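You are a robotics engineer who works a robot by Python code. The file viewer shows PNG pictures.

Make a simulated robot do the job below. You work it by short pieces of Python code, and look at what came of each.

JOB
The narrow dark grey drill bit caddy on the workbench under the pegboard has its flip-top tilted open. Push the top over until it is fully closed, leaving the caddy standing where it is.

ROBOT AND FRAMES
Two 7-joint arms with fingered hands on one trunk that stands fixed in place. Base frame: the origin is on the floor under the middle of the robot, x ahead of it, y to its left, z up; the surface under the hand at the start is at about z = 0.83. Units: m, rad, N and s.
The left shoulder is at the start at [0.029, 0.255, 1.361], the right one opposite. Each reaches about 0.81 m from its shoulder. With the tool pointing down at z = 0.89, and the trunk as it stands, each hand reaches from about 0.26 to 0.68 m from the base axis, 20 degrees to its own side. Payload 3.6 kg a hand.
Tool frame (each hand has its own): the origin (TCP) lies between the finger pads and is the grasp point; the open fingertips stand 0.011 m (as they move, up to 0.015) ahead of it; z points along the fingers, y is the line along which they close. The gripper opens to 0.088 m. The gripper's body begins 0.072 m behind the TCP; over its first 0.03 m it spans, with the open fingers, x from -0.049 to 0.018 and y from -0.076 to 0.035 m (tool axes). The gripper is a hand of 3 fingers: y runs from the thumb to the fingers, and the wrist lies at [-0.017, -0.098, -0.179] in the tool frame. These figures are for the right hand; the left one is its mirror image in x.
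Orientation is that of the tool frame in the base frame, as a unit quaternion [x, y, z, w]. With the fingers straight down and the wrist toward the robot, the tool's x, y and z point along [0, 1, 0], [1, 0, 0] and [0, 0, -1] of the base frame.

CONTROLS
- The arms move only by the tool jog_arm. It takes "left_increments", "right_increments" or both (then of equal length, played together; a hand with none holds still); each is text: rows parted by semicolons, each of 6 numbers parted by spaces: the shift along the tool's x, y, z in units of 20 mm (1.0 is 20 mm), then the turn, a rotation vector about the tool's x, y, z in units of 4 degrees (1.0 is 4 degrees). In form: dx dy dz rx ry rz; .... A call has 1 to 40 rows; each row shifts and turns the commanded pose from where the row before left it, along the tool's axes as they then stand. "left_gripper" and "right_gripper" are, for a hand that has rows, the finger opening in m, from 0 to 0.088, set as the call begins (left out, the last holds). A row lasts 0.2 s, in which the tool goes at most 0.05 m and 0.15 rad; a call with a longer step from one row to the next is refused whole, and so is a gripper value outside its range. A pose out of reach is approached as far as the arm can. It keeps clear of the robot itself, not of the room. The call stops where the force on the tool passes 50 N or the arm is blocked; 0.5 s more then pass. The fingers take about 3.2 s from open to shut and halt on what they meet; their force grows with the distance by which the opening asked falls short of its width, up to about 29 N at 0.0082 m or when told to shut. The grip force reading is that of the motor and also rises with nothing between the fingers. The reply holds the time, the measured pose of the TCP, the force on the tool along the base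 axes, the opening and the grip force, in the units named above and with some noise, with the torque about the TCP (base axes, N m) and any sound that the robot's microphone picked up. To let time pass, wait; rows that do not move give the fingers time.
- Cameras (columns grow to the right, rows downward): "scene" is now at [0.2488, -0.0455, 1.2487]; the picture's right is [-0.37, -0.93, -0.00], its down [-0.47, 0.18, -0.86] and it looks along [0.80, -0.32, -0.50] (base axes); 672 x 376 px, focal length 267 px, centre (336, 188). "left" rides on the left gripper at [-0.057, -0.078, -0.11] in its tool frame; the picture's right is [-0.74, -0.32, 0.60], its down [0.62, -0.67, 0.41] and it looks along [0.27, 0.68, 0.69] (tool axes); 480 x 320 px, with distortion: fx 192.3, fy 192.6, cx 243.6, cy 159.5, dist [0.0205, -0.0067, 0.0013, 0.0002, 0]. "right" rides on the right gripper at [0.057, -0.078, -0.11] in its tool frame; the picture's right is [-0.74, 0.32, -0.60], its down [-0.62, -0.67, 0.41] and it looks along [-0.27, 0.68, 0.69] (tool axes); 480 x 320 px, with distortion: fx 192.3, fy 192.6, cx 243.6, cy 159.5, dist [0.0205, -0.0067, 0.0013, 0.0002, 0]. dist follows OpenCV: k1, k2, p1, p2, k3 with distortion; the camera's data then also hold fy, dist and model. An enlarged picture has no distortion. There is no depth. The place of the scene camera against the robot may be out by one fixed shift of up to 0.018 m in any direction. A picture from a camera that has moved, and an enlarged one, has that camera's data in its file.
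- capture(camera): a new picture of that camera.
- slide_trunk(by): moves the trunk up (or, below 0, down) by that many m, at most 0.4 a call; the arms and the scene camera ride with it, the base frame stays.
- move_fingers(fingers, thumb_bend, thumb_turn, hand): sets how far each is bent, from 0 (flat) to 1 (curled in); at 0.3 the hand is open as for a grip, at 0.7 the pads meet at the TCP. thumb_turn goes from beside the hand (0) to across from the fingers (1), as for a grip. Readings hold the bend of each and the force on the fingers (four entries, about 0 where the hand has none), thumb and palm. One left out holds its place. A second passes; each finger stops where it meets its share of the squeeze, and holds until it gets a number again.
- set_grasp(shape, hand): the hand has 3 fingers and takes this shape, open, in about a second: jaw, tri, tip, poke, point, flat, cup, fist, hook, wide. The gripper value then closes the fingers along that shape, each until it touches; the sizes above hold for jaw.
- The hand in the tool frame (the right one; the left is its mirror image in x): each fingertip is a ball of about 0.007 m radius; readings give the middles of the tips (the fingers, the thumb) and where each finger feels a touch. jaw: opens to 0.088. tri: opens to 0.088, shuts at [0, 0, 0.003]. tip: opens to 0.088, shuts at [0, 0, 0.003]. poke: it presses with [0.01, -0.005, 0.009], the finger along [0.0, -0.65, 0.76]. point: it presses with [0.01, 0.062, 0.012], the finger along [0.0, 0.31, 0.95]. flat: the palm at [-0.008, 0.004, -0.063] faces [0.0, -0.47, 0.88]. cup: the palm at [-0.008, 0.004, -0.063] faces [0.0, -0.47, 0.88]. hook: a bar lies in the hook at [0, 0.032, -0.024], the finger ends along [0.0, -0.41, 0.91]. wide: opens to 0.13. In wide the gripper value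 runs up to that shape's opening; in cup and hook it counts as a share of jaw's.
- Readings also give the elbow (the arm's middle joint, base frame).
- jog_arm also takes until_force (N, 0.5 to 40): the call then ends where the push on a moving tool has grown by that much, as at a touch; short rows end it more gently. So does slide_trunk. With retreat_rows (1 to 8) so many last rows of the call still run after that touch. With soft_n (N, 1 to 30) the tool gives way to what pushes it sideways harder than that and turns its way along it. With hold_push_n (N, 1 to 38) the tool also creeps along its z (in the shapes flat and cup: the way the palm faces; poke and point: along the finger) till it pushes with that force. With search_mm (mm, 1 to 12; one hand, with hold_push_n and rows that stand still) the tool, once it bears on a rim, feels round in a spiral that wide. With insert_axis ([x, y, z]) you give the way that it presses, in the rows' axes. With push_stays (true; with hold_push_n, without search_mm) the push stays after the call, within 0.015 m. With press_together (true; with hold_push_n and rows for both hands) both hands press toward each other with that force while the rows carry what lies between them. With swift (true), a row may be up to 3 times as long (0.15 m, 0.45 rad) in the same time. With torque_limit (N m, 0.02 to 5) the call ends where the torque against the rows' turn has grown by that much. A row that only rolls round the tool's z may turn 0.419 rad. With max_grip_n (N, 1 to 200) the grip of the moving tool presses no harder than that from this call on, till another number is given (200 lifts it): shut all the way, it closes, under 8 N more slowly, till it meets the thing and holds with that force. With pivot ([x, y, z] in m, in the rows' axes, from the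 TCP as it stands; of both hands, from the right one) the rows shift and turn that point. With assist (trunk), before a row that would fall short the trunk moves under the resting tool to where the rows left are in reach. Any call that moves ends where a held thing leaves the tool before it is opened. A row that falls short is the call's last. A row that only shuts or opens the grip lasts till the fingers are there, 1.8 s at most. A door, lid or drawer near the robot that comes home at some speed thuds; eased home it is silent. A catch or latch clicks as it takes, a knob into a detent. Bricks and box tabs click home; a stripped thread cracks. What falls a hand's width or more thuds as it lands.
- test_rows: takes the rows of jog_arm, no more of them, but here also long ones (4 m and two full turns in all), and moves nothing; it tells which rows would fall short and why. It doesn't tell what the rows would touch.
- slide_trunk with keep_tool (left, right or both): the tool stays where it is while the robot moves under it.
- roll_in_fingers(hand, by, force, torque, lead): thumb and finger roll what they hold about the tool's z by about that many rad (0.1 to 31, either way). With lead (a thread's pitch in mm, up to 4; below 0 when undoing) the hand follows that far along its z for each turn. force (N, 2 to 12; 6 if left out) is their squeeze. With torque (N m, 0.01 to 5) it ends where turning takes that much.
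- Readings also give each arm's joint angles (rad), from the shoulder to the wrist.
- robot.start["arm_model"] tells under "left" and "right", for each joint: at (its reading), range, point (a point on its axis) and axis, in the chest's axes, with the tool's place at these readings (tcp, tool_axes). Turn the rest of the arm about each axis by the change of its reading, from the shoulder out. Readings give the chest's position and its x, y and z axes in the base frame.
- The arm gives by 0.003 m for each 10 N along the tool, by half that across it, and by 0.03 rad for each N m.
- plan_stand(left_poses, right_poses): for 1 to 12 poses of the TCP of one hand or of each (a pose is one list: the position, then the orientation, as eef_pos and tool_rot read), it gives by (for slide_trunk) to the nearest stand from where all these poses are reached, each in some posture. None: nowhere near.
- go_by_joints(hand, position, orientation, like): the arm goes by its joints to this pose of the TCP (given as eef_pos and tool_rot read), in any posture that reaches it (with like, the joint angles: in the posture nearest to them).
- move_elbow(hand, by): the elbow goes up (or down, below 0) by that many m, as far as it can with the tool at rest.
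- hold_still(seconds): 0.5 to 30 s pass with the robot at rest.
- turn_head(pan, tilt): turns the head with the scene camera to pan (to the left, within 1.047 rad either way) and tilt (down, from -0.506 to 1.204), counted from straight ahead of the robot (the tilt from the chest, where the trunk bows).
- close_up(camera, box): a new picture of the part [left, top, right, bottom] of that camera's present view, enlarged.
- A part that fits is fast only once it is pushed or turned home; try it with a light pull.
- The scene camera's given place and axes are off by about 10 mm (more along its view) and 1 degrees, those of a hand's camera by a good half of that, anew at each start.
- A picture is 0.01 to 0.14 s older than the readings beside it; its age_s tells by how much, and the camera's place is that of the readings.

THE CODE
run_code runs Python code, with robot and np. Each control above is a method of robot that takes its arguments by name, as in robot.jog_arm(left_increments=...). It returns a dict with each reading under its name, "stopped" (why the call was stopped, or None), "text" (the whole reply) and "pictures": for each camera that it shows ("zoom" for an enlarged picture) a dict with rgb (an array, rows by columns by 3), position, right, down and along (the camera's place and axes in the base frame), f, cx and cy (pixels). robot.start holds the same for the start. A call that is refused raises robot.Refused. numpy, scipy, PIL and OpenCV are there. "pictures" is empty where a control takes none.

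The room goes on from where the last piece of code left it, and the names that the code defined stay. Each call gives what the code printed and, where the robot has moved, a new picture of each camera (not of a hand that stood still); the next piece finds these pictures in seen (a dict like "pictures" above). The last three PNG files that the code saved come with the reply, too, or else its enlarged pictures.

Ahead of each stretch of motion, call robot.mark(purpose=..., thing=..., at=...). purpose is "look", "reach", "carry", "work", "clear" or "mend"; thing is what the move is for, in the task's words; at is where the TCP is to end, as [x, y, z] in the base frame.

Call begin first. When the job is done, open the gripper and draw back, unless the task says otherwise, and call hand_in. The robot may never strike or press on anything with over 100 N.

Request:
begin()

```text
The code runs in /workdir/runs/start0.
time: 0.0
left_eef_pos: [0.476, -0.019, 1.1981]
left_tool_rot: [0.707, 0.707, -0.001, -0.001]
left_contact_force: [-0.1, 0.3, 0.7]
left_moment: [-0.01, -0.01, 0.0]
left_opening: 0.0876
left_grip_force: 0.0
left_shape: jaw
left_bend: [0.3, 0.3, 0.97]
left_finger forces: [0.1, 0.1, 0.1, 0.1, 0.0, 0.0]
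left_fingertips: [[-0.0106, 0.0514, 0.0032], [0.0098, 0.0516, 0.0035], [-0.0003, -0.0512, 0.0011]]
left_joint angles: [0.908, -0.145, -0.744, 1.742, 0.063, -2.014, 0.78]
left_elbow: [0.2761, 0.1885, 1.1841]
right_eef_pos: [0.365, -0.4407, 1.1258]
right_tool_rot: [0.706, 0.708, 0.0, 0.0]
right_contact_force: [1.0, 0.1, 0.5]
right_moment: [0.03, -0.02, 0.02]
right_opening: 0.0877
right_grip_force: 0.1
right_shape: jaw
right_bend: [0.3, 0.3, 0.97]
right_finger forces: [0.0, 0.1, 0.0, 0.0, 0.0, 0.0]
right_fingertips: [[0.0108, 0.0517, 0.0035], [-0.0098, 0.0516, 0.0031], [0.0004, -0.0515, 0.0012]]
right_joint angles: [-0.503, 1.161, 0.559, 2.239, 1.016, -1.192, 0.445]
right_elbow: [-0.0032, -0.5482, 1.253]
trunk travel left (down, up): [-0.503, 0.254]
chest position: [0.0119, -0.0029, 1.3617]
chest axes: [[0.9997, 0.0, -0.0248], [0.0, 1.0, 0.0015], [0.0248, -0.0015, 0.9997]]
head pan, tilt: [-0.375, 0.524]
at 0 s; pictures: scene, right, left
```

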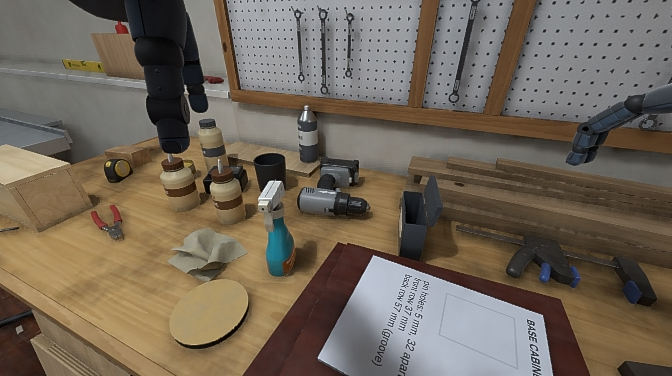

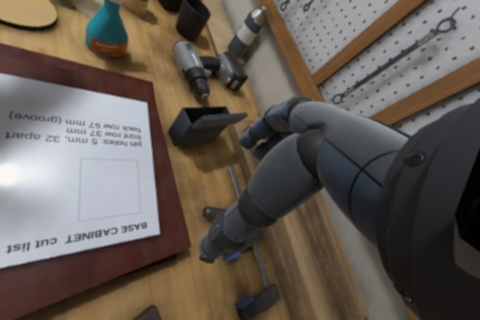

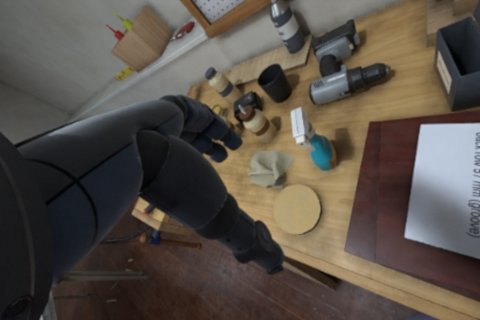

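```python
from PIL import Image
print(robot.start.keys())
P={}
for k,v in robot.start['pictures'].items():
    print(k,{a:b for a,b in v.items() if a!='rgb'})
    P[k]=v
z=robot.close_up(camera='scene',box=[370,160,480,270]); zs=z['pictures']['zoom']
print({a:b for a,b in zs.items() if a!='rgb'}, zs['rgb'].shape)
Image.fromarray(zs['rgb']).save('zs.png')
z=robot.close_up(camera='right',box=[155,80,265,170]); zr=z['pictures']['zoom']
print({a:b for a,b in zr.items() if a!='rgb'}, zr['rgb'].shape)
Image.fromarray(zr['rgb']).save('zr.png')
z=robot.close_up(camera='left',box=[380,5,480,125]); zl=z['pictures']['zoom']
print({a:b for a,b in zl.items() if a!='rgb'}, zl['rgb'].shape)
Image.fromarray(zl['rgb']).save('zl.png')
print(robot.start['arm_model'])
```

```text
dict_keys(['stopped', 'text', 'time', 'left_eef_pos', 'left_tool_rot', 'left_contact_force', 'left_moment', 'left_opening', 'left_grip_force', 'left_shape', 'left_bend', 'left_finger forces', 'left_fingertips', 'left_joint angles', 'left_elbow', 'right_eef_pos', 'right_tool_rot', 'right_contact_force', 'right_moment', 'right_opening', 'right_grip_force', 'right_shape', 'right_bend', 'right_finger forces', 'right_fingertips', 'right_joint angles', 'right_elbow', 'trunk travel left (down, up)', 'chest position', 'chest axes', 'head pan, tilt', 'pictures', 'arm_model'])
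scene {'position': array([ 0.2488, -0.0455,  1.2487]), 'right': array([-3.662e-01, -9.306e-01, -6.000e-04]), 'down': array([-0.4674,  0.1845, -0.8646]), 'along': array([ 0.8046, -0.3163, -0.5025]), 'f': 267.0, 'cx': 336.0, 'cy': 188.0, 'age_s': 0.114}
right {'position': array([ 0.2858, -0.3815,  1.2347]), 'right': array([ 0.3204, -0.7352,  0.5973]), 'down': array([-0.6651, -0.6237, -0.4108]), 'along': array([ 0.6745, -0.2656, -0.6887]), 'f': 192.3, 'cx': 243.6, 'cy': 159.5, 'fy': 192.6, 'dist': array([ 0.0205, -0.0067,  0.0013,  0.0002,  0.    ]), 'model': 'radial', 'age_s': 0.112}
left {'position': array([ 0.3994, -0.0781,  1.309 ]), 'right': array([-0.3191, -0.7334, -0.6002]), 'down': array([-0.6665,  0.624 , -0.408 ]), 'along': array([ 0.6737,  0.2699, -0.688 ]), 'f': 192.3, 'cx': 243.6, 'cy': 159.5, 'fy': 192.6, 'dist': array([ 0.0205, -0.0067,  0.0013,  0.0002,  0.    ]), 'model': 'radial', 'age_s': 0.112}
{'position': array([ 0.2488, -0.0455,  1.2487]), 'right': array([-3.662e-01, -9.306e-01, -6.000e-04]), 'down': array([-0.4674,  0.1845, -0.8646]), 'along': array([ 0.8046, -0.3163, -0.5025]), 'f': 912.7, 'cx': 31.8, 'cy': 95.7, 'age_s': 0.114} (376, 672, 3)
{'position': array([ 0.2858, -0.3815,  1.2347]), 'right': array([ 0.3204, -0.7352,  0.5973]), 'down': array([-0.6651, -0.6237, -0.4108]), 'along': array([ 0.6745, -0.2656, -0.6887]), 'f': 686.1, 'cx': 359.3, 'cy': 282.6, 'age_s': 0.112} (320, 480, 3)
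{'position': array([ 0.3994, -0.0781,  1.309 ]), 'right': array([-0.3191, -0.7334, -0.6002]), 'down': array([-0.6665,  0.624 , -0.408 ]), 'along': array([ 0.6737,  0.2699, -0.688 ]), 'f': 518.2, 'cx': -174.5, 'cy': 412.1, 'age_s': 0.112} (320, 480, 3)
{'left': {'at': [0.90775, -0.14469, -0.74316, 1.74236, 0.06266, -2.01411, 0.78016], 'range': [[-1.15192, 2.96706], [-0.40143, 2.56563], [-2.56563, 2.56563], [0.03491, 2.51327], [-2.86234, 2.86234], [-2.00713, 2.00713], [-3.00197, 3.00197]], 'point': [[0.0172, 0.1886, 0.0005], [0.0172, 0.2567, 0.0004], [0.0903, 0.2431, -0.0564], [0.2718, 0.1919, -0.1703], [0.3179, 0.1259, -0.1167], [0.3641, 0.0018, 0.0275], [0.3983, 0.0017, -0.0156]], 'axis': [[0.0, -1.0, 0.0015], [0.6138, 0.0012, 0.7894], [-0.7812, 0.1452, 0.6072], [-0.4992, -0.7293, -0.4679], [-0.2361, 0.634, -0.7364], [-0.5505, -0.7117, -0.4363], [-0.6221, 0.0011, 0.7829]], 'slides': [False, False, False, False, False, False, False], 'tcp': [0.4665, -0.0153, -0.1488], 'tool_axes': [[-0.0004, 1.0, -0.0017], [0.9997, 0.0004, 0.0256], [0.0256, -0.0017, -0.9997]]}, 'right': {'at': [-0.50248, 1.15995, 0.55851, 2.23891, 1.01665, -1.19276, 0.44576], 'range': [[-1.15192, 2.96706], [-0.40143, 2.56563], [-2.56563, 2.56563], [0.03491, 2.51327], [-2.86234, 2.86234], [-2.00713, 2.00713], [-3.00197, 3.00197]], 'point': [[0.0171, -0.1845, 0.0011], [0.0171, -0.2526, 0.0012], [-0.0008, -0.3384, -0.0315], [-0.0142, -0.5449, -0.1072], [0.0807, -0.5327, -0.0934], [0.2542, -0.4539, -0.0481], [0.2884, -0.454, -0.0911]], 'axis': [[0.0, -1.0, 0.0015], [-0.8774, 0.0008, 0.4797], [-0.1916, -0.9173, -0.349], [-0.0919, -0.3373, 0.9369], [0.8858, 0.4022, 0.2316], [0.3385, -0.9012, 0.2705], [0.6221, -0.0013, -0.7829]], 'slides': [False, False, False, False, False, False, False], 'tcp': [0.3566, -0.4375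, -0.2245], 'tool_axes': [[-0.0011, 1.0, -0.0025], [0.9997, 0.0011, 0.0257], [0.0257, -0.0025, -0.9997]]}}
at 0 s; pictures: zs.png, zr.png, zl.png
```

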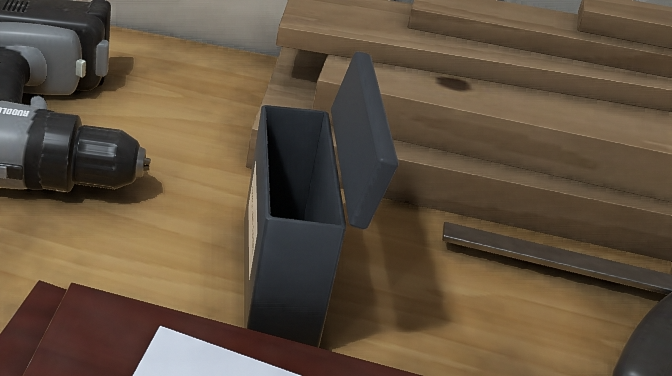

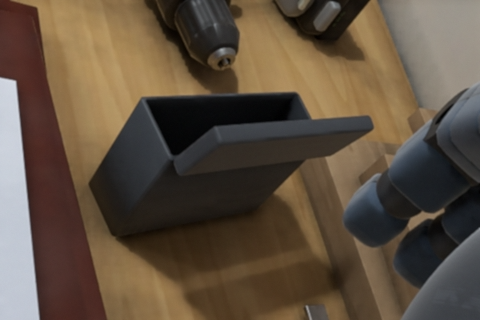

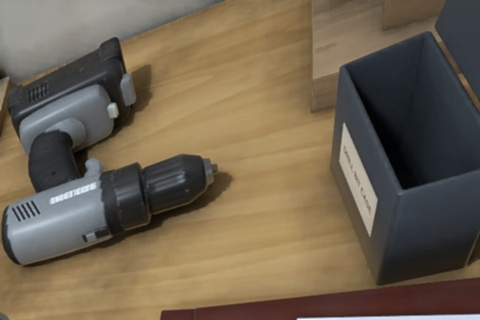

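```python
def big(p,name,s=2,gam=0.7):
    a=(255*(p['rgb']/255.)**gam).astype(np.uint8)
    im=Image.fromarray(a); im=im.resize((im.width*s,im.height*s),Image.LANCZOS); im.save(name)
zs2=robot.close_up(camera='scene',box=[385,170,455,265])['pictures']['zoom']
zr2=robot.close_up(camera='right',box=[165,98,250,152])['pictures']['zoom']
zl2=robot.close_up(camera='left',box=[420,10,480,115])['pictures']['zoom']
big(zs2,'zs.png');big(zr2,'zr.png');big(zl2,'zl.png')
for p in (zs2,zr2,zl2): print(p['f'],p['cx'],p['cy'])
```

```text
1056.8 3.5 71.2
1089.1 443.7 354.9
592.6 -268.3 455.8
at 0 s; pictures: zs.png, zr.png, zl.png
```

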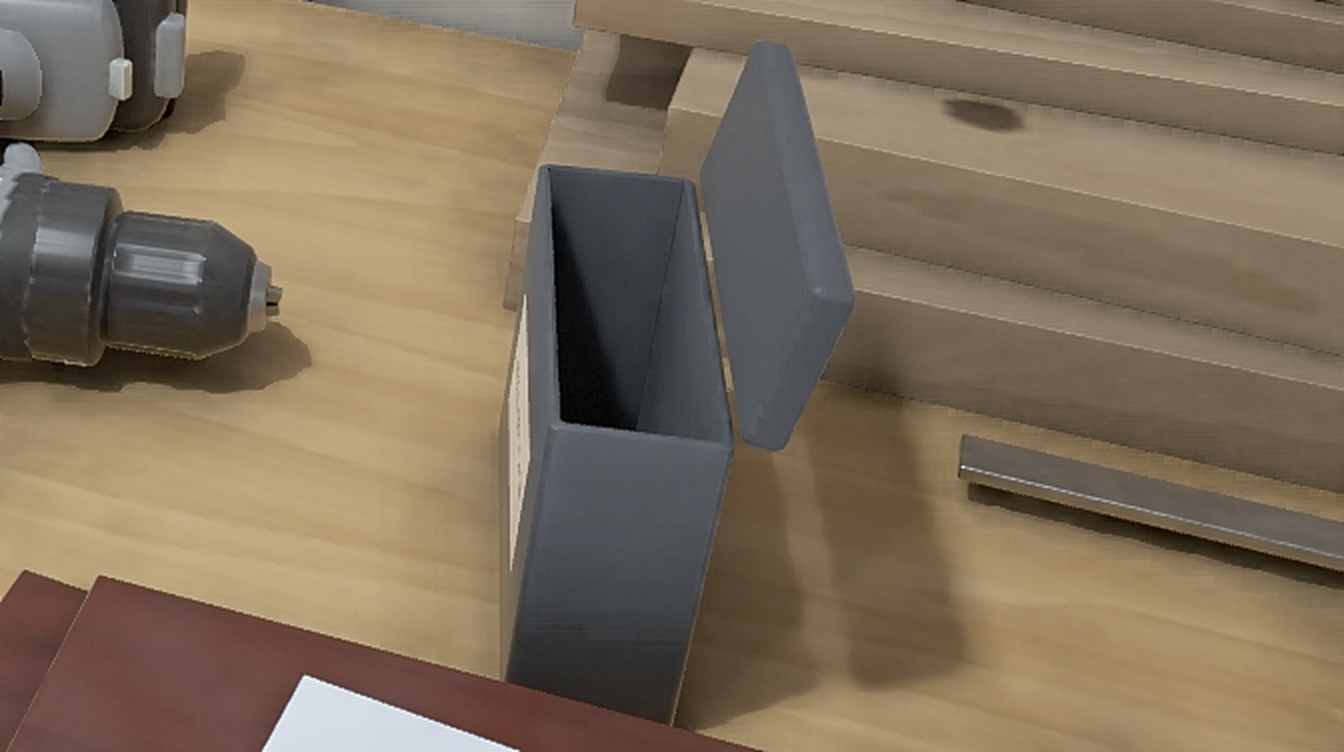

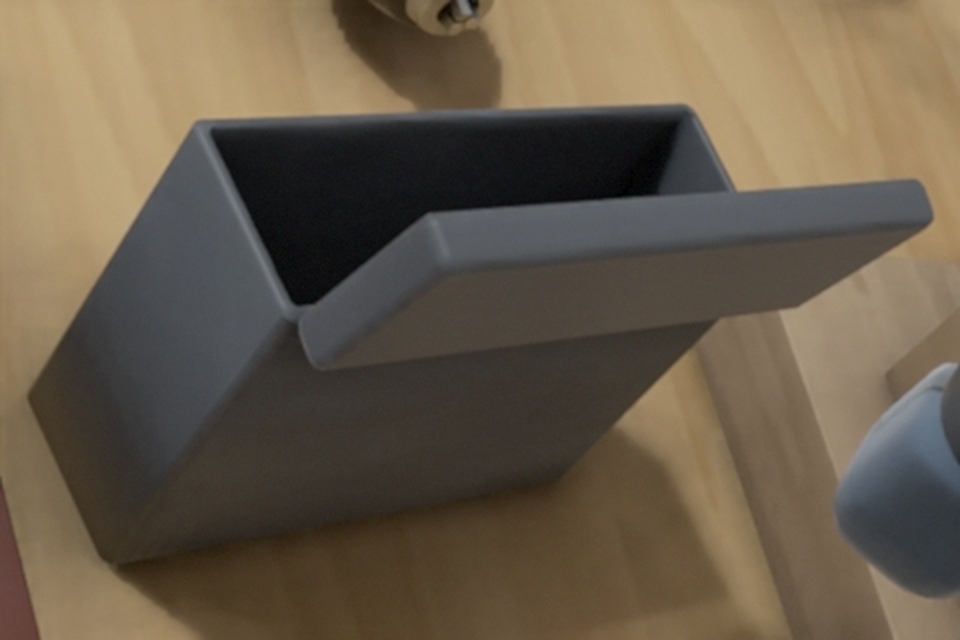

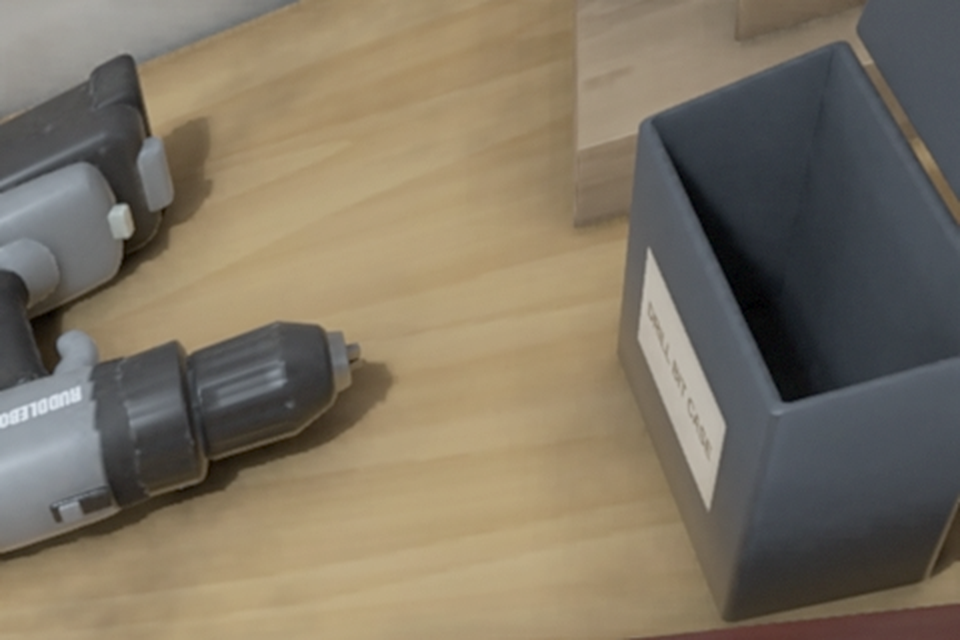

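```python
np.set_printoptions(precision=4,suppress=True)
def ray(p,u,v,s=2):
    u=u/s;v=v/s
    d=p['along']+p['right']*(u-p['cx'])/p['f']+p['down']*(v-p['cy'])/p['f']
    return np.array(p['position']),d/np.linalg.norm(d)
def tri(rs):
    A=np.zeros((3,3));b=np.zeros(3)
    for o,d in rs:
        M=np.eye(3)-np.outer(d,d);A+=M;b+=M@o
    x=np.linalg.solve(A,b)
    return x,np.array([np.linalg.norm(np.cross(x-o,d)) for o,d in rs])
obs={
'topNL':[(zs2,552,426),(zr2,198,122),(zl2,778,410)],
'topFL':[(zs2,541,165),(zr2,692,104),(zl2,642,121)],
'topNR':[(zs2,735,448),(zr2,288,318)],
'topFR':[(zs2,694,180),(zl2,846,40)],
'botNL':[(zr2,27,397),(zl2,727,622)],
'botNR':[(zr2,108,564),(zl2,926,580)],
'lidNin':[(zs2,812,293),(zr2,430,212)],
'lidNout':[(zs2,856,298),(zr2,445,268)],
'lidFin':[(zs2,757,40),(zr2,918,178)],
'lidFout':[(zs2,788,43),(zr2,935,220)],
'lidbNout':[(zs2,782,452),(zr2,318,372)],
'lidbNin':[(zs2,742,443),(zr2,298,322)],
'drilltip':[(zs2,280,298),(zr2,465,12),(zl2,358,352)],
}
X={}
for k,o in obs.items():
    X[k],e=tri([ray(*a) for a in o]);print(k,X[k],e)
```

```text
topNL [ 0.5893 -0.329   0.9279] [0.006  0.0025 0.0082]
topFL [ 0.6942 -0.396   0.9293] [0.0053 0.0031 0.008 ]
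topNR [ 0.5665 -0.3621  0.9236] [0.0009 0.0009]
topFR [ 0.6837 -0.4466  0.9176] [0.0055 0.0055]
botNL [ 0.5858 -0.3304  0.8376] [0.0042 0.0042]
botNR [ 0.5628 -0.365   0.8393] [0.0034 0.0034]
lidNin [ 0.5617 -0.3701  0.9711] [0.0014 0.0014]
lidNout [ 0.5553 -0.3778  0.9709] [0.0005 0.0005]
lidFin [ 0.6655 -0.4373  0.9731] [0.0002 0.0002]
lidFout [ 0.6616 -0.4453  0.9719] [0.0008 0.0008]
lidbNout [ 0.5614 -0.3723  0.9231] [0.0009 0.0009]
lidbNin [ 0.5664 -0.3639  0.9247] [0.0009 0.0009]
drilltip [ 0.7455 -0.3407  0.863 ] [0.0056 0.0029 0.0082]
at 0 s; pictures: none, as the robot has not moved
```

```python
from scipy.optimize import least_squares
from scipy.spatial.transform import Rotation as R
def model(q):
    cx,cy,yaw,L,W,z0,z1,th,LW,T,hn,hz=q
    a=np.array([np.cos(yaw),np.sin(yaw),0]);n=np.array([-np.sin(yaw),np.cos(yaw),0]);u=np.array([0,0,1.]);c=np.array([cx,cy,0])
    M={}
    d=n*np.cos(th)+u*np.sin(th);o=-n*np.sin(th)+u*np.cos(th)
    for e,s in(('N',-1),('F',1)):
        for f,t in(('L',1),('R',-1)):
            M['top'+e+f]=c+a*s*L/2+n*t*W/2+u*z1
            M['bot'+e+f]=c+a*s*L/2+n*t*W/2+u*z0
        h=c+a*s*L/2+n*(-W/2+hn)+u*(z1+hz)
        M['lidb'+e+'in']=h;M['lidb'+e+'out']=h+o*T
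        M['lid'+e+'in']=h+d*LW;M['lid'+e+'out']=h+d*LW+o*T
    return M
def proj(p,x,dc=np.zeros(6),s=2):
    Rm=R.from_rotvec(dc[3:]).as_matrix()
    v=x-(p['position']+dc[:3])
    zz=v@(Rm@p['along'])
    return s*np.array([p['cx']+p['f']*(v@(Rm@p['right']))/zz,p['cy']+p['f']*(v@(Rm@p['down']))/zz])
cams=[zs2,zr2,zl2]
def res(w):
    M=model(w[:12]);M['drilltip']=w[30:33];r=[]
    for k,o in obs.items():
        for p,u,v in o:
            i=[j for j in range(3) if cams[j] is p][0]
            r+=list((proj(p,M[k],w[12+6*i:18+6*i])-[u,v])/3)
    for i,(sp,sr) in enumerate([(0.01,0.012),(0.004,0.007),(0.004,0.007)]):
        r+=list(w[12+6*i:15+6*i]/sp)+list(w[15+6*i:18+6*i]/sr)
    return np.array(r)
w0=np.r_[0.63,-0.38,-0.57,0.125,0.042,0.83,0.925,1.75,0.046,0.009,0,0,np.zeros(18),X['drilltip']]
s=least_squares(res,w0);w=s.x
print(w[:12],np.degrees(w[[2,7]]),s.cost);print(w[12:30].reshape(3,6))
print(np.sqrt(np.diag(np.linalg.inv(s.jac.T@s.jac)))[:12])
q=w[:12].copy()

def rows_for(p0,R0,poses):
    out=[]
    for p,Rr in poses:
        d=R0.inv().apply(p-p0)/0.02;r=np.degrees((R0.inv()*Rr).as_rotvec())/4
        out.append(' '.join('%.4f'%x for x in np.r_[d,r]));p0,R0=p,Rr
    return '; '.join(out)
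p0=np.array(robot.start['right_eef_pos']);R0=R.from_quat(robot.start['right_tool_rot'])
Rd=R.from_matrix(np.array([[0,1,0],[1,0,0],[0,0,-1.]]).T)
tipc=np.array([0.01,0.060,0.005])
a=np.array([np.cos(q[2]),np.sin(q[2]),0]);n=np.array([-a[1],a[0],0]);up=np.array([0,0,1.]);c=np.array([q[0],q[1],0])
for yaw in (0,10,20,30,40):
    Rt=R.from_euler('z',yaw,degrees=True)*Rd
    pts=[c-0.065*n+up*0.965,c+up*0.965,c+0.008*n+up*0.935]
    t=robot.test_rows(right_increments=rows_for(p0,R0,[(x-Rt.apply(tipc),Rt) for x in pts]))
    print(yaw,t['text'])
```

```text
[ 0.6273 -0.3785 -0.5726  0.1239  0.0421  0.8339  0.9315  1.7336  0.0457
  0.0095 -0.0018  0.0015] [-32.805  99.327] 9.553340144478513
[[ 0.0098 -0.0116  0.0009  0.004   0.005  -0.0014]
 [-0.0009 -0.0014  0.0041  0.0052  0.0001 -0.0008]
 [-0.0007  0.0032 -0.0042  0.0031  0.004   0.0009]]
[0.0064 0.0044 0.0052 0.0024 0.0008 0.0088 0.007  0.0095 0.001  0.0004
 0.0005 0.0006]
0 every row is in reach
right fingertips at the last pose, as now bent (base frame): [[0.621, -0.371, 0.938], [0.621, -0.391, 0.938], [0.519, -0.381, 0.94]]
10 every row is in reach
right fingertips at the last pose, as now bent (base frame): [[0.621, -0.373, 0.938], [0.625, -0.393, 0.938], [0.523, -0.4, 0.94]]
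20 every row is in reach
right fingertips at the last pose, as now bent (base frame): [[0.622, -0.375, 0.938], [0.629, -0.393, 0.938], [0.529, -0.419, 0.94]]
30 every row is in reach
right fingertips at the last pose, as now bent (base frame): [[0.622, -0.376, 0.938], [0.632, -0.393, 0.938], [0.539, -0.435, 0.94]]
40 every row is in reach
right fingertips at the last pose, as now bent (base frame): [[0.623, -0.377, 0.938], [0.636, -0.393, 0.938], [0.551, -0.45, 0.94]]
at 0 s; pictures: scene
```

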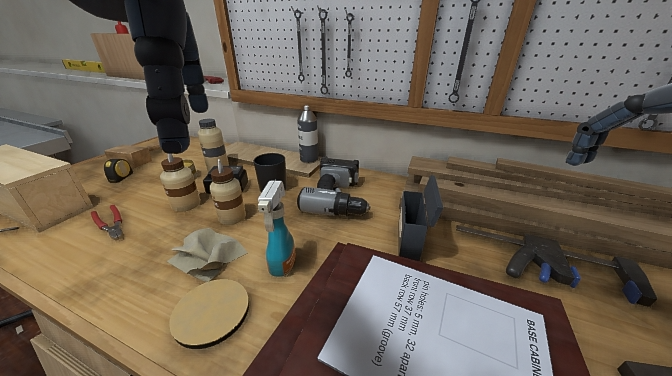

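```python
Rt=R.from_euler('z',25,degrees=True)*Rd
pre=c-0.072*n+up*0.976
robot.mark(purpose='reach',thing='flip-top of the drill bit caddy',at=list(pre-Rt.apply(tipc)))
r=robot.set_grasp(shape='point',hand='right')
print(r['right_fingertips'],r['right_bend'],r['right_eef_pos'])
tipc=np.array(r['right_fingertips'][0])
goal=pre-Rt.apply(tipc)
N=12;poses=[]
rv=(Rt*R0.inv()).as_rotvec()
mid=(p0+goal)/2+np.array([0,-0.015,0.02])
for i in range(1,N+1):
    t=i/N;t=t*t*(3-2*t)
    poses.append(((1-t)**2*p0+2*t*(1-t)*mid+t*t*goal,R.from_rotvec(rv*t)*R0))
r=robot.jog_arm(right_increments=rows_for(p0,R0,poses))
cmd=goal.copy()
def show(r):
    print('stopped',r['stopped'])
    print('\n'.join(l for l in r['text'].split('\n') if not l.startswith('left')))
    Rm=R.from_quat(r['right_tool_rot']);tp=np.array(r['right_eef_pos'])+Rm.apply(r['right_fingertips'])
    print('tips a,n,z',np.c_[(tp-c)@a,(tp-c)@n,tp[:,2]])
show(r);print(cmd);r1=r
```

```text
[[0.0107, 0.0168, 0.007], [-0.0101, 0.0173, 0.007], [0.0202, 0.0254, -0.0193]] [0.59, 0.93, 0.55] [0.3648, -0.4405, 1.1258]
stopped None
time: 5.5
right_eef_pos: [0.576, -0.4549, 0.9835]
right_tool_rot: [0.539, 0.842, -0.002, -0.001]
right_contact_force: [-1.1, -0.4, 0.9]
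right_moment: [0.0, 0.0, 0.0]
right_opening: 0.0825
right_grip_force: 0.0
right_shape: point
right_bend: [0.68, 1.0, 0.6]
right_finger forces: [0.0, 0.0, 0.0, 0.0, 0.0, 0.1]
right_fingertips: [[0.011, 0.0064, 0.0047], [-0.0101, 0.0061, 0.0052], [0.0209, 0.018, -0.022]]
right_joint angles: [0.749, 0.726, -0.469, 0.929, 1.223, -0.997, -0.681]
right_elbow: [0.2088, -0.4538, 1.1977]
right joints allow a turn about the tool's z of: [2.269, -0.349]
trunk travel left (down, up): [-0.503, 0.254]
chest position: [0.0114, -0.0036, 1.3602]
chest axes: [[0.9997, 0.0001, -0.0257], [0.0, 1.0, 0.0014], [0.0257, -0.0014, 0.9997]]
head pan, tilt: [-0.375, 0.524]
tips a,n,z [[-0.0076 -0.0807  0.9788]
 [ 0.0101 -0.0922  0.9783]
 [-0.0096 -0.0655  1.0054]]
[ 0.5775 -0.4559  0.983 ]
at 5 s; pictures: scene, right
```

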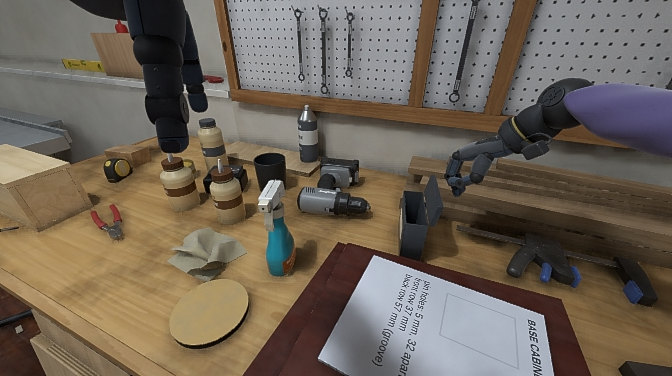

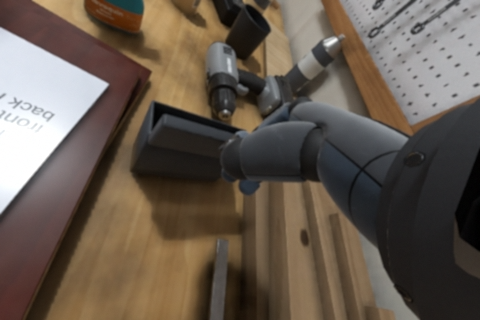

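```python
z=robot.close_up(camera='scene',box=[390,130,520,265]);zs3=z['pictures']['zoom']
print(z['text'])
zs3b=robot.close_up(camera='scene',box=[410,140,510,210])['pictures']['zoom']
zr3=robot.close_up(camera='right',box=[120,80,320,210])['pictures']['zoom']
big(zs3,'zs.png');big(zr3,'zr.png');big(zs3b,'zs_b.png')
```

```text
2.79 times; it has an f, cx and cy of its own
at 5 s; pictures: zs.png, zr.png, zs_b.png
```

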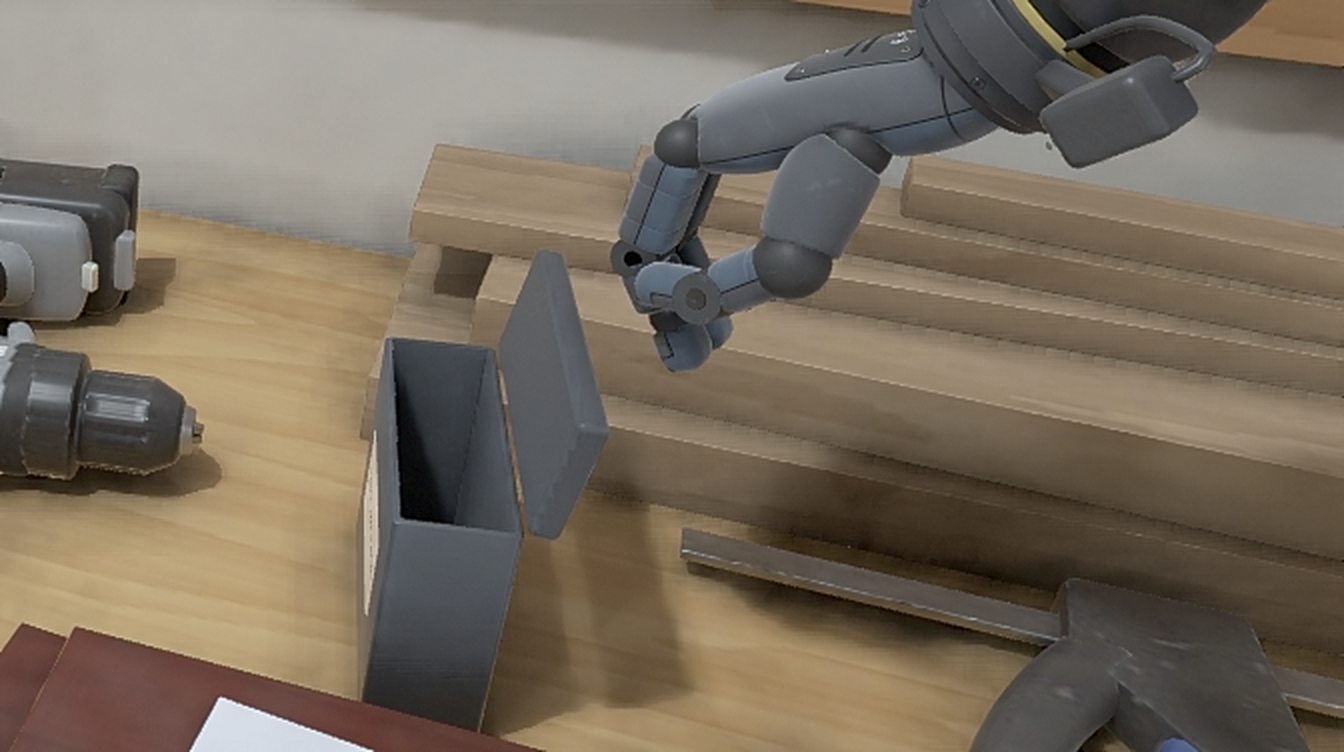

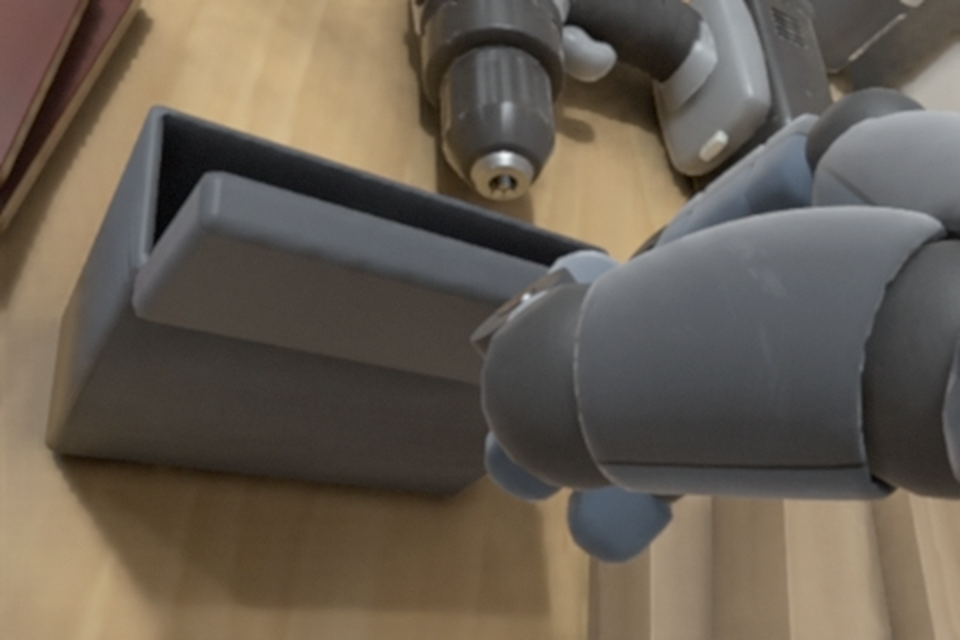

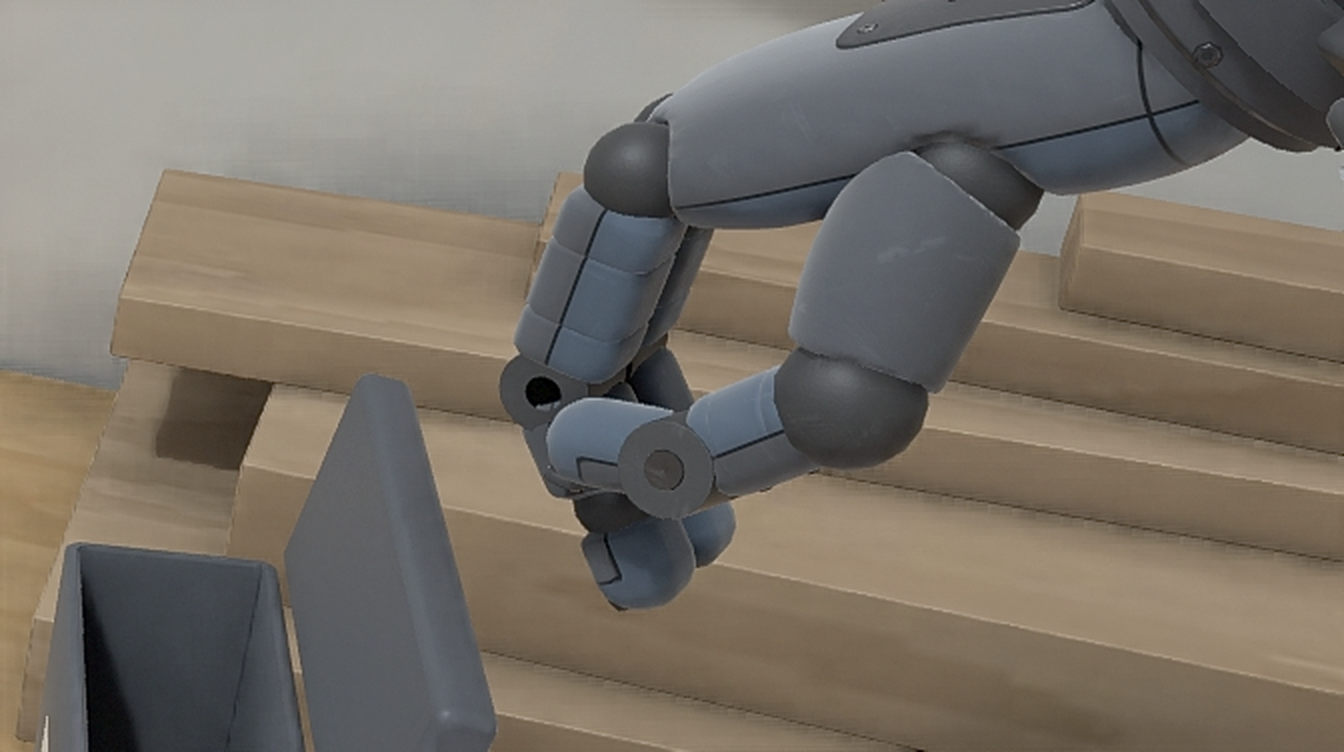

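```python
def proj(p,x,dc=np.zeros(6),s=2):
    B=np.array([p['right'],p['down'],p['along']])
    v=R.from_rotvec(dc[3:]).apply(B@(x-p['position'])-dc[:3])
    return s*np.array([p['cx']+p['f']*v[0]/v[2],p['cy']+p['f']*v[1]/v[2]])
O=[]
for k,o in obs.items():
    for p,u,v in o:
        O.append((k,[j for j in range(3) if cams[j] is p][0],p,u,v,3))
for k,u,v in [('topNL',153,104),('botNL',45,448),('lidNin',208,169),('lidNout',205,219),('lidbNout',133,317),('drilltip',502,186),('botFR',452,496)]:
    if k=='botNL': k='botNR'
    O.append((k,1,zr3,u,v,3))
O.append(('botNL',1,zr3,61,318,4))
O.append(('botFR',1,zr2,560,482,4));O.append(('lidbFout',1,zr2,803,306,3))
def tipsw(r,h='right'):
    return np.array(r[h+'_eef_pos'])+R.from_quat(r[h+'_tool_rot']).apply(r[h+'_fingertips'])
T1=tipsw(r1);T0=tipsw(robot.start)
F=[(T1[0],0,zs3b,645,565,8),(T1[2],0,zs3b,592,437,10),(T1[1],1,zr3,612,520,8),(T1[0],1,zr3,527,460,10),(T0[0],1,zr,748,432,10),(T0[1],1,zr,848,516,10)]
def res(w):
    M=model(w[:12]);M['drilltip']=w[30:33];r=[]
    for k,i,p,u,v,sg in O: r+=list((proj(p,M[k],w[12+6*i:18+6*i])-[u,v])/sg)
    for x,i,p,u,v,sg in F: r+=list((proj(p,x,w[12+6*i:18+6*i])-[u,v])/sg)
    for i,(sp,sr) in enumerate([(0.01,0.012),(0.004,0.007),(0.004,0.007)]):
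        r+=list(w[12+6*i:15+6*i]/sp)+list(w[15+6*i:18+6*i]/sr)
    return np.array(r)
s=least_squares(res,w0);w=s.x
print(w[:12],np.degrees(w[[2,7]]),s.cost);print(w[12:30].reshape(3,6))
print(np.sqrt(np.diag(np.linalg.inv(s.jac.T@s.jac)))[:12])
print(np.round(s.fun,1))
q=w[:12].copy()
a=np.array([np.cos(q[2]),np.sin(q[2]),0]);n=np.array([-a[1],a[0],0]);c=np.array([q[0],q[1],0])
loc=lambda x:np.array([(x-c)@a,(x-c)@n,x[2]])
for k,v in model(q).items(): print(k,loc(v))
print([loc(t) for t in T1])
```

```text
[ 0.6258 -0.384  -0.5749  0.1279  0.0431  0.8306  0.9298  1.733   0.0464
  0.0096 -0.0022  0.0019] [-32.942  99.292] 29.510254198379478
[[ 0.0088 -0.0051 -0.0011  0.0018 -0.0007 -0.004 ]
 [ 0.0052  0.0102 -0.0139 -0.0054 -0.0011 -0.0089]
 [-0.0024  0.0072 -0.003   0.0021 -0.0028 -0.0022]]
[0.0012 0.0008 0.0037 0.0007 0.0004 0.0018 0.0014 0.008  0.0006 0.0003
 0.0005 0.0005]
[-0.1  0.2 -0.   0.  -0.   1.1  0.4  0.1 -0.2  0.7  0.1 -0.4 -0.5 -0.1
  1.1 -0.5 -0.6 -0.1 -0.6 -0.6  0.4 -0.9  0.2  0.5 -0.7  0.2  0.4  0.2
  0.  -1.1 -0.5  0.5 -0.8  0.5  0.9 -0.8 -0.7 -0.4  0.6  0.   0.3  1.2
  0.2 -0.   0.6  0.1  0.  -0.8  0.7 -0.1  0.8 -0.2 -0.2 -0.4 -0.6  0.6
 -0.2 -0.6 -0.   0.2 -0.6  1.2  0.2 -0.3 -0.8  0.7 -0.2  0.   0.  -0.2
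  0.5  0.6  0.1 -0.4  0.1 -0.7 -1.7  0.6  0.9  0.2  0.6 -0.  -0.1  1.6
 -0.3  0.   0.4 -0.9  1.  -0.2  0.9 -0.5 -0.1  0.1 -0.1 -0.3  1.3  2.5
 -3.5 -0.8 -0.2 -1.3 -0.6  1.8 -0.7  0.3 -0.4 -0.3]
topNL [-0.0639  0.0216  0.9298]
botNL [-0.0639  0.0216  0.8306]
topNR [-0.0639 -0.0216  0.9298]
botNR [-0.0639 -0.0216  0.8306]
lidbNin [-0.0639 -0.0238  0.9316]
lidbNout [-0.0639 -0.0332  0.9301]
lidNin [-0.0639 -0.0313  0.9774]
lidNout [-0.0639 -0.0407  0.9758]
topFL [0.0639 0.0216 0.9298]
botFL [0.0639 0.0216 0.8306]
topFR [ 0.0639 -0.0216  0.9298]
botFR [ 0.0639 -0.0216  0.8306]
lidbFin [ 0.0639 -0.0238  0.9316]
lidbFout [ 0.0639 -0.0332  0.9301]
lidFin [ 0.0639 -0.0313  0.9774]
lidFout [ 0.0639 -0.0407  0.9758]
[array([-0.0091, -0.0753,  0.9788]), array([ 0.0086, -0.0868,  0.9783]), array([-0.0112, -0.0601,  1.0054])]
at 5 s; pictures: none, as the robot has not moved
```

```python
Fall=list(F)
for x,i,p,u,v,sg in Fall: print(i,proj(p,x),(u,v))
for name,FF in (('none',[]),('scene',Fall[:2]),('right',Fall[2:])):
    F=FF;s_=least_squares(res,w0);w_=s_.x
    print(name,s_.cost,w_[:12]);print(w_[12:30].reshape(3,6))
    M=model(w_[:12]);print(loc((M['lidNout']+M['lidFout'])/2),loc((M['topNL']+M['topFL'])/2))
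F=Fall
```

```text
0 [705.4566 549.1874] (645, 565)
0 [653.122  418.2716] (592, 437)
1 [644.2464 601.234 ] (612, 520)
1 [551.5831 524.3365] (527, 460)
1 [797.552  482.3954] (748, 432)
1 [910.1691 579.6975] (848, 516)
none 16.952341863223133 [ 0.6267 -0.3749 -0.5688  0.1252  0.0424  0.8297  0.9281  1.7303  0.0457
  0.0094 -0.0022  0.002 ]
[[ 0.0044 -0.0036  0.006   0.0063  0.0029  0.0011]
 [ 0.0006  0.0016 -0.0062 -0.0044  0.0059 -0.0013]
 [-0.0019  0.008   0.0028  0.0084  0.0015 -0.0028]]
[-0.0039 -0.0318  0.9738] [-0.0043  0.0293  0.9281]
scene 25.718352871916178 [ 0.6235 -0.3815 -0.5776  0.1266  0.0427  0.833   0.9314  1.7325  0.046
  0.0095 -0.0022  0.0019]
[[ 0.007  -0.0059  0.0003  0.0036 -0.0035 -0.005 ]
 [ 0.0024  0.0069 -0.0132 -0.0021 -0.0021 -0.0098]
 [-0.0017  0.0074 -0.002   0.0015 -0.0029 -0.0042]]
[-0.0034 -0.0394  0.9771] [-0.0032  0.0222  0.9314]
right 27.37566825504486 [ 0.6284 -0.3831 -0.5701  0.1282  0.0433  0.8272  0.9269  1.7326  0.0465
  0.0096 -0.0022  0.0019]
[[ 0.0088 -0.0034  0.0005  0.002   0.0031 -0.0007]
 [ 0.0059  0.0105 -0.011  -0.0085  0.0022 -0.0055]
 [-0.0027  0.0074 -0.0015  0.0052 -0.0011 -0.0006]]
[ 0.002  -0.0387  0.9731] [0.0016 0.0238 0.9269]
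at 5 s; pictures: none, as the robot has not moved
```

```python
H=np.array([-q[4]/2+q[10],q[6]+q[11]]);LW,T=q[8],q[9];rb=0.0075;sl=np.radians(30)
def tip_nz(th,s=0.008):
    t=np.radians(th);d=np.array([np.cos(t),np.sin(t)]);o=np.array([-d[1],d[0]])
    if th>=60: return H+LW*d+T*o-rb*np.array([np.cos(sl),-np.sin(sl)])-s*np.array([np.sin(sl),np.cos(sl)])
    return H+(LW-s-rb*np.radians(60-th))*d+(T+rb)*o
W3=lambda aa,nz:c+a*aa+n*nz[0]+up*nz[1]
def go(r,pts,**k):
    Rm=R.from_quat(r['right_tool_rot'])
    return robot.jog_arm(right_increments=rows_for(tipsw(r)[0],Rm,[(x,Rm) for x in pts]),**k)
tcp_for=lambda r,x:[float(v) for v in x-tipsw(r)[0]+np.array(r['right_eef_pos'])]
s0=tipsw(r1)[0];c0=W3(-0.003,tip_nz(99.3));m=W3(-0.004,tip_nz(99.3)+[-0.012,-0.002])
pts=[(1-t)**2*s0+2*t*(1-t)*m+t*t*c0 for t in (0.15,0.37,0.58,0.75,0.89,1)]+[W3(-0.003,tip_nz(t)) for t in (96.5,93.5,90.5,87.5,85)]
print(np.array([loc(x) for x in pts]))
robot.mark(purpose='work',thing='flip-top of the drill bit caddy',at=tcp_for(r1,pts[-1]))
r2=go(r1,pts);show(r2)
import cv2
def overlay(p,ci,th,name):
    qq=q.copy();qq[7]=np.radians(th);M=model(qq)
    im=(255*(p['rgb']/255.)**0.7).astype(np.uint8);im=cv2.resize(im,None,fx=2,fy=2,interpolation=cv2.INTER_CUBIC)
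    for k,v in M.items():
        u=proj(p,v,w[12+6*ci:18+6*ci]);cv2.circle(im,(int(u[0]),int(u[1])),3,(255,60,60) if k[0]=='l' else (60,255,60),-1)
    Image.fromarray(im).save(name)
def look(th):
    A=robot.close_up(camera='scene',box=[385,160,455,265])['pictures']['zoom']
    B=robot.close_up(camera='right',box=[110,90,330,250])['pictures']['zoom']
    overlay(A,0,th,'zs.png');overlay(B,1,th,'zr.png');return A,B
A2,B2=look(85)
```

```text
[[-0.0077 -0.0717  0.9766]
 [-0.0059 -0.0664  0.9742]
 [-0.0046 -0.0613  0.9728]
 [-0.0038 -0.0572  0.9723]
 [-0.0033 -0.0539  0.9723]
 [-0.003  -0.0512  0.9727]
 [-0.003  -0.0491  0.9734]
 [-0.003  -0.0467  0.9742]
 [-0.003  -0.0443  0.9747]
 [-0.003  -0.0418  0.9752]
 [-0.003  -0.0398  0.9755]]
stopped None
time: 8.2
right_eef_pos: [0.5994, -0.43, 0.9805]
right_tool_rot: [0.539, 0.842, -0.002, -0.001]
right_contact_force: [-0.3, -0.4, -0.2]
right_moment: [-0.04, -0.01, -0.01]
right_opening: 0.0825
right_grip_force: 0.0
right_shape: point
right_bend: [0.68, 1.0, 0.61]
right_finger forces: [0.0, 0.1, 0.0, 0.0, 0.0, 0.0]
right_fingertips: [[0.0097, 0.008, 0.0049], [-0.0102, 0.0078, 0.0056], [0.0209, 0.018, -0.022]]
right_joint angles: [0.831, 0.637, -0.503, 0.824, 1.176, -0.977, -0.682]
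right_elbow: [0.2329, -0.4297, 1.201]
right joints allow a turn about the tool's z of: [2.094, -0.175]
trunk travel left (down, up): [-0.503, 0.254]
chest position: [0.0115, -0.0035, 1.3602]
chest axes: [[0.9997, 0.0, -0.0258], [0.0, 1.0, 0.0013], [0.0258, -0.0013, 0.9997]]
head pan, tilt: [-0.375, 0.524]
tips a,n,z [[-0.001  -0.041   0.9756]
 [ 0.0157 -0.0518  0.9749]
 [-0.0051 -0.0265  1.0024]]
at 8 s; pictures: scene, right, zs.png, zr.png
```

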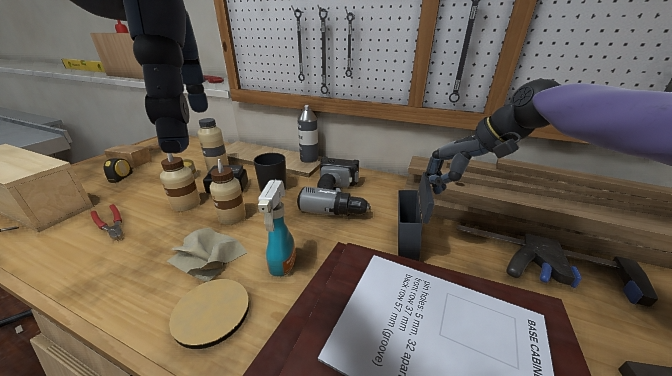

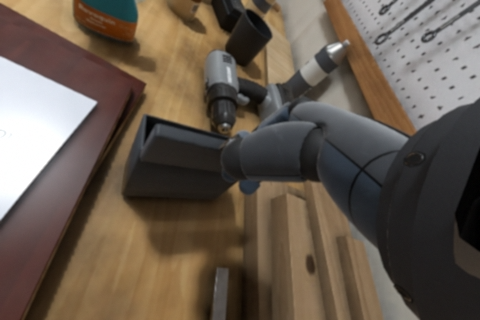

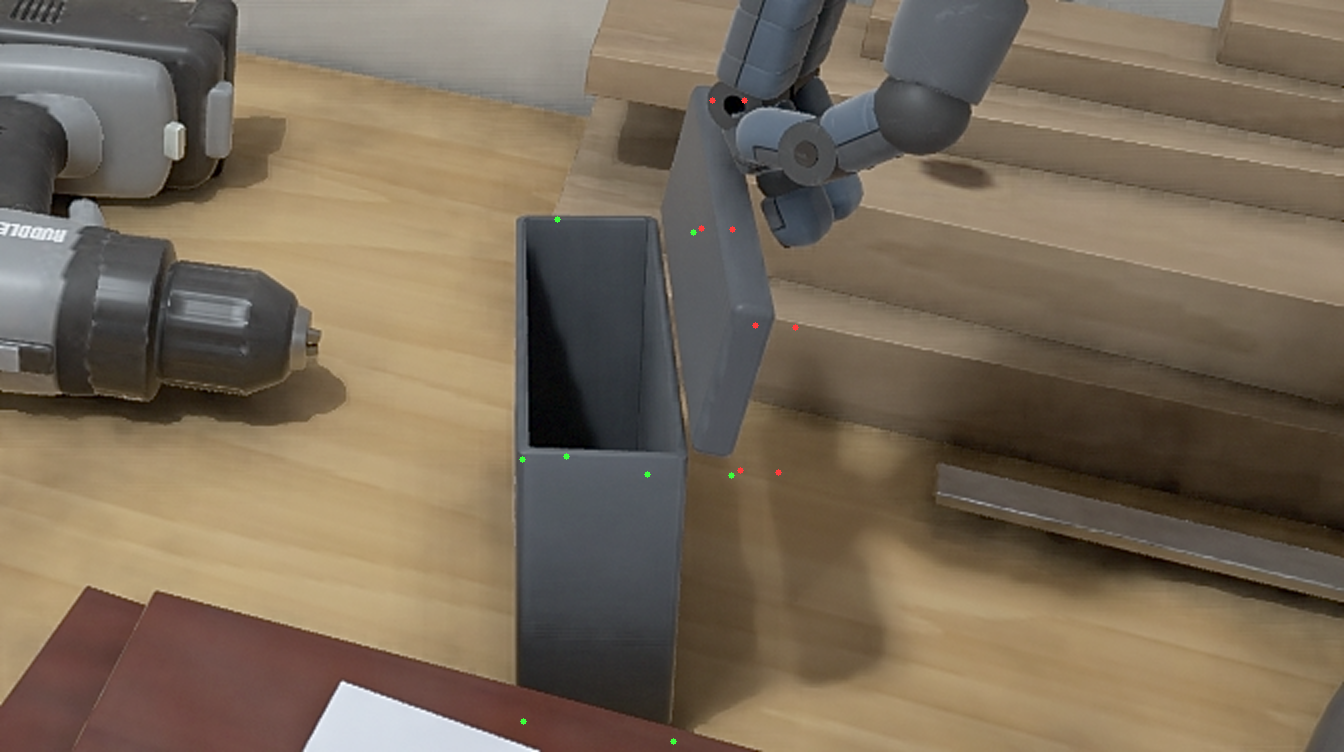

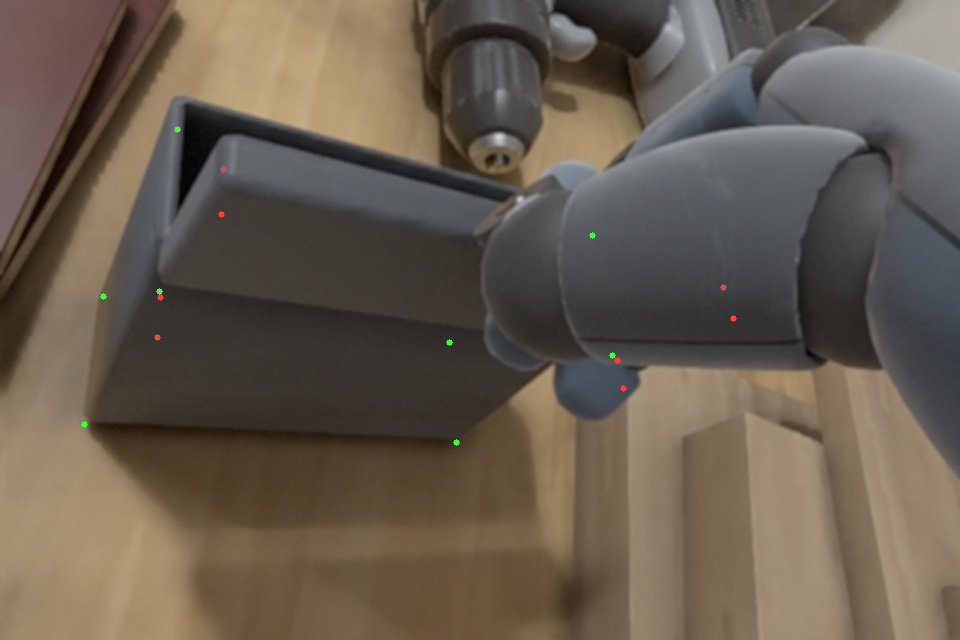

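```python
def model2(v):
    # v: da, dn, dyaw(deg), tilt(deg,+ = forward), lid angle(deg)
    qq=q.copy();qq[:2]+=(a*v[0]+n*v[1])[:2];qq[2]+=np.radians(v[2]);qq[7]=np.radians(v[4]);M=model(qq)
    aa=np.array([np.cos(qq[2]),np.sin(qq[2]),0]);pv=M['botNL'] if v[3]>0 else M['botNR']
    Rr=R.from_rotvec(-aa*np.radians(v[3]))
    return {k:pv+Rr.apply(x-pv) for k,x in M.items()}
def fit(ob,v0):
    f=lambda v:np.r_[np.concatenate([(proj(p,model2(v)[k],w[12+6*i:18+6*i])-[u,vv])/3 for k,i,p,u,vv in ob]),v[0]/0.003]
    s=least_squares(f,v0,x_scale=[.001,.001,1,1,1]);print('da,dn,yaw,tilt,lid',s.x,'cost',s.cost);return s.x
v2=fit([('topNL',0,A2,519,451),('topFL',0,A2,517,215),('topNR',0,A2,687,456),('topFR',0,A2,656,216),('lidNin',0,A2,734,316),('lidNout',0,A2,777,318),('lidbNout',0,A2,733,457),('lidbNin',0,A2,693,451),('lidFin',0,A2,693,86),
 ('topNL',1,B2,173,95),('lidNin',1,B2,223,132),('lidNout',1,B2,222,184),('lidbNout',1,B2,157,282),('botNR',1,B2,84,420),('botFR',1,B2,458,438)],[0,0,0,5,99])
M=model2(v2)
for k in('in','out'):print(k,loc((M['lidN'+k]+M['lidF'+k])/2))
print([loc(t) for t in tipsw(r2)])
# left reach
def Rtool(zd,yd):
    zd=zd/np.linalg.norm(zd);yd=yd-zd*(yd@zd);yd/=np.linalg.norm(yd);return R.from_matrix(np.c_[np.cross(yd,zd),yd,zd])
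for nm,p,Rr in [('grip',c-0.05*a+up*0.9,Rtool(a-0.6*up,n)),('gripflip',c-0.05*a+up*0.9,Rtool(a-0.6*up,-n)),
                ('stop',c-0.03*a+0.035*n+up*0.915,Rtool(0.7*a-0.5*n-0.8*up,up)),('stop2',c-0.04*a+0.035*n+up*0.915,Rtool(a-0.3*n-0.8*up,up))]:
    try: print(nm,robot.plan_stand(left_poses=[list(p)+list(Rr.as_quat())])['text'])
    except Exception as e: print(nm,e)
Z=robot.close_up(camera='scene',box=[410,160,465,205])['pictures']['zoom']
im=(255*(Z['rgb']/255.)**0.6).astype(np.uint8);im=cv2.resize(im,None,fx=2,fy=2,interpolation=cv2.INTER_CUBIC)
for t in tipsw(r2):
    u=proj(Z,t,w[12:18]);cv2.circle(im,(int(u[0]),int(u[1])),int(2*Z['f']*0.007/((t-Z['position'])@Z['along'])),(255,255,0),1)
Image.fromarray(im).save('zs.png')
```

```text
da,dn,yaw,tilt,lid [ -0.0012   0.0006   0.357    6.6819 100.8208] cost 16.813473228762824
in [-0.0011 -0.0145  0.9825]
out [-0.001  -0.0241  0.9818]
[array([-0.001 , -0.041 ,  0.9756]), array([ 0.0157, -0.0518,  0.9749]), array([-0.0051, -0.0265,  1.0024])]
grip by: None
gripflip by: None
stop by: -0.5
stop2 by: -0.5
at 8 s; pictures: scene, zs.png
```

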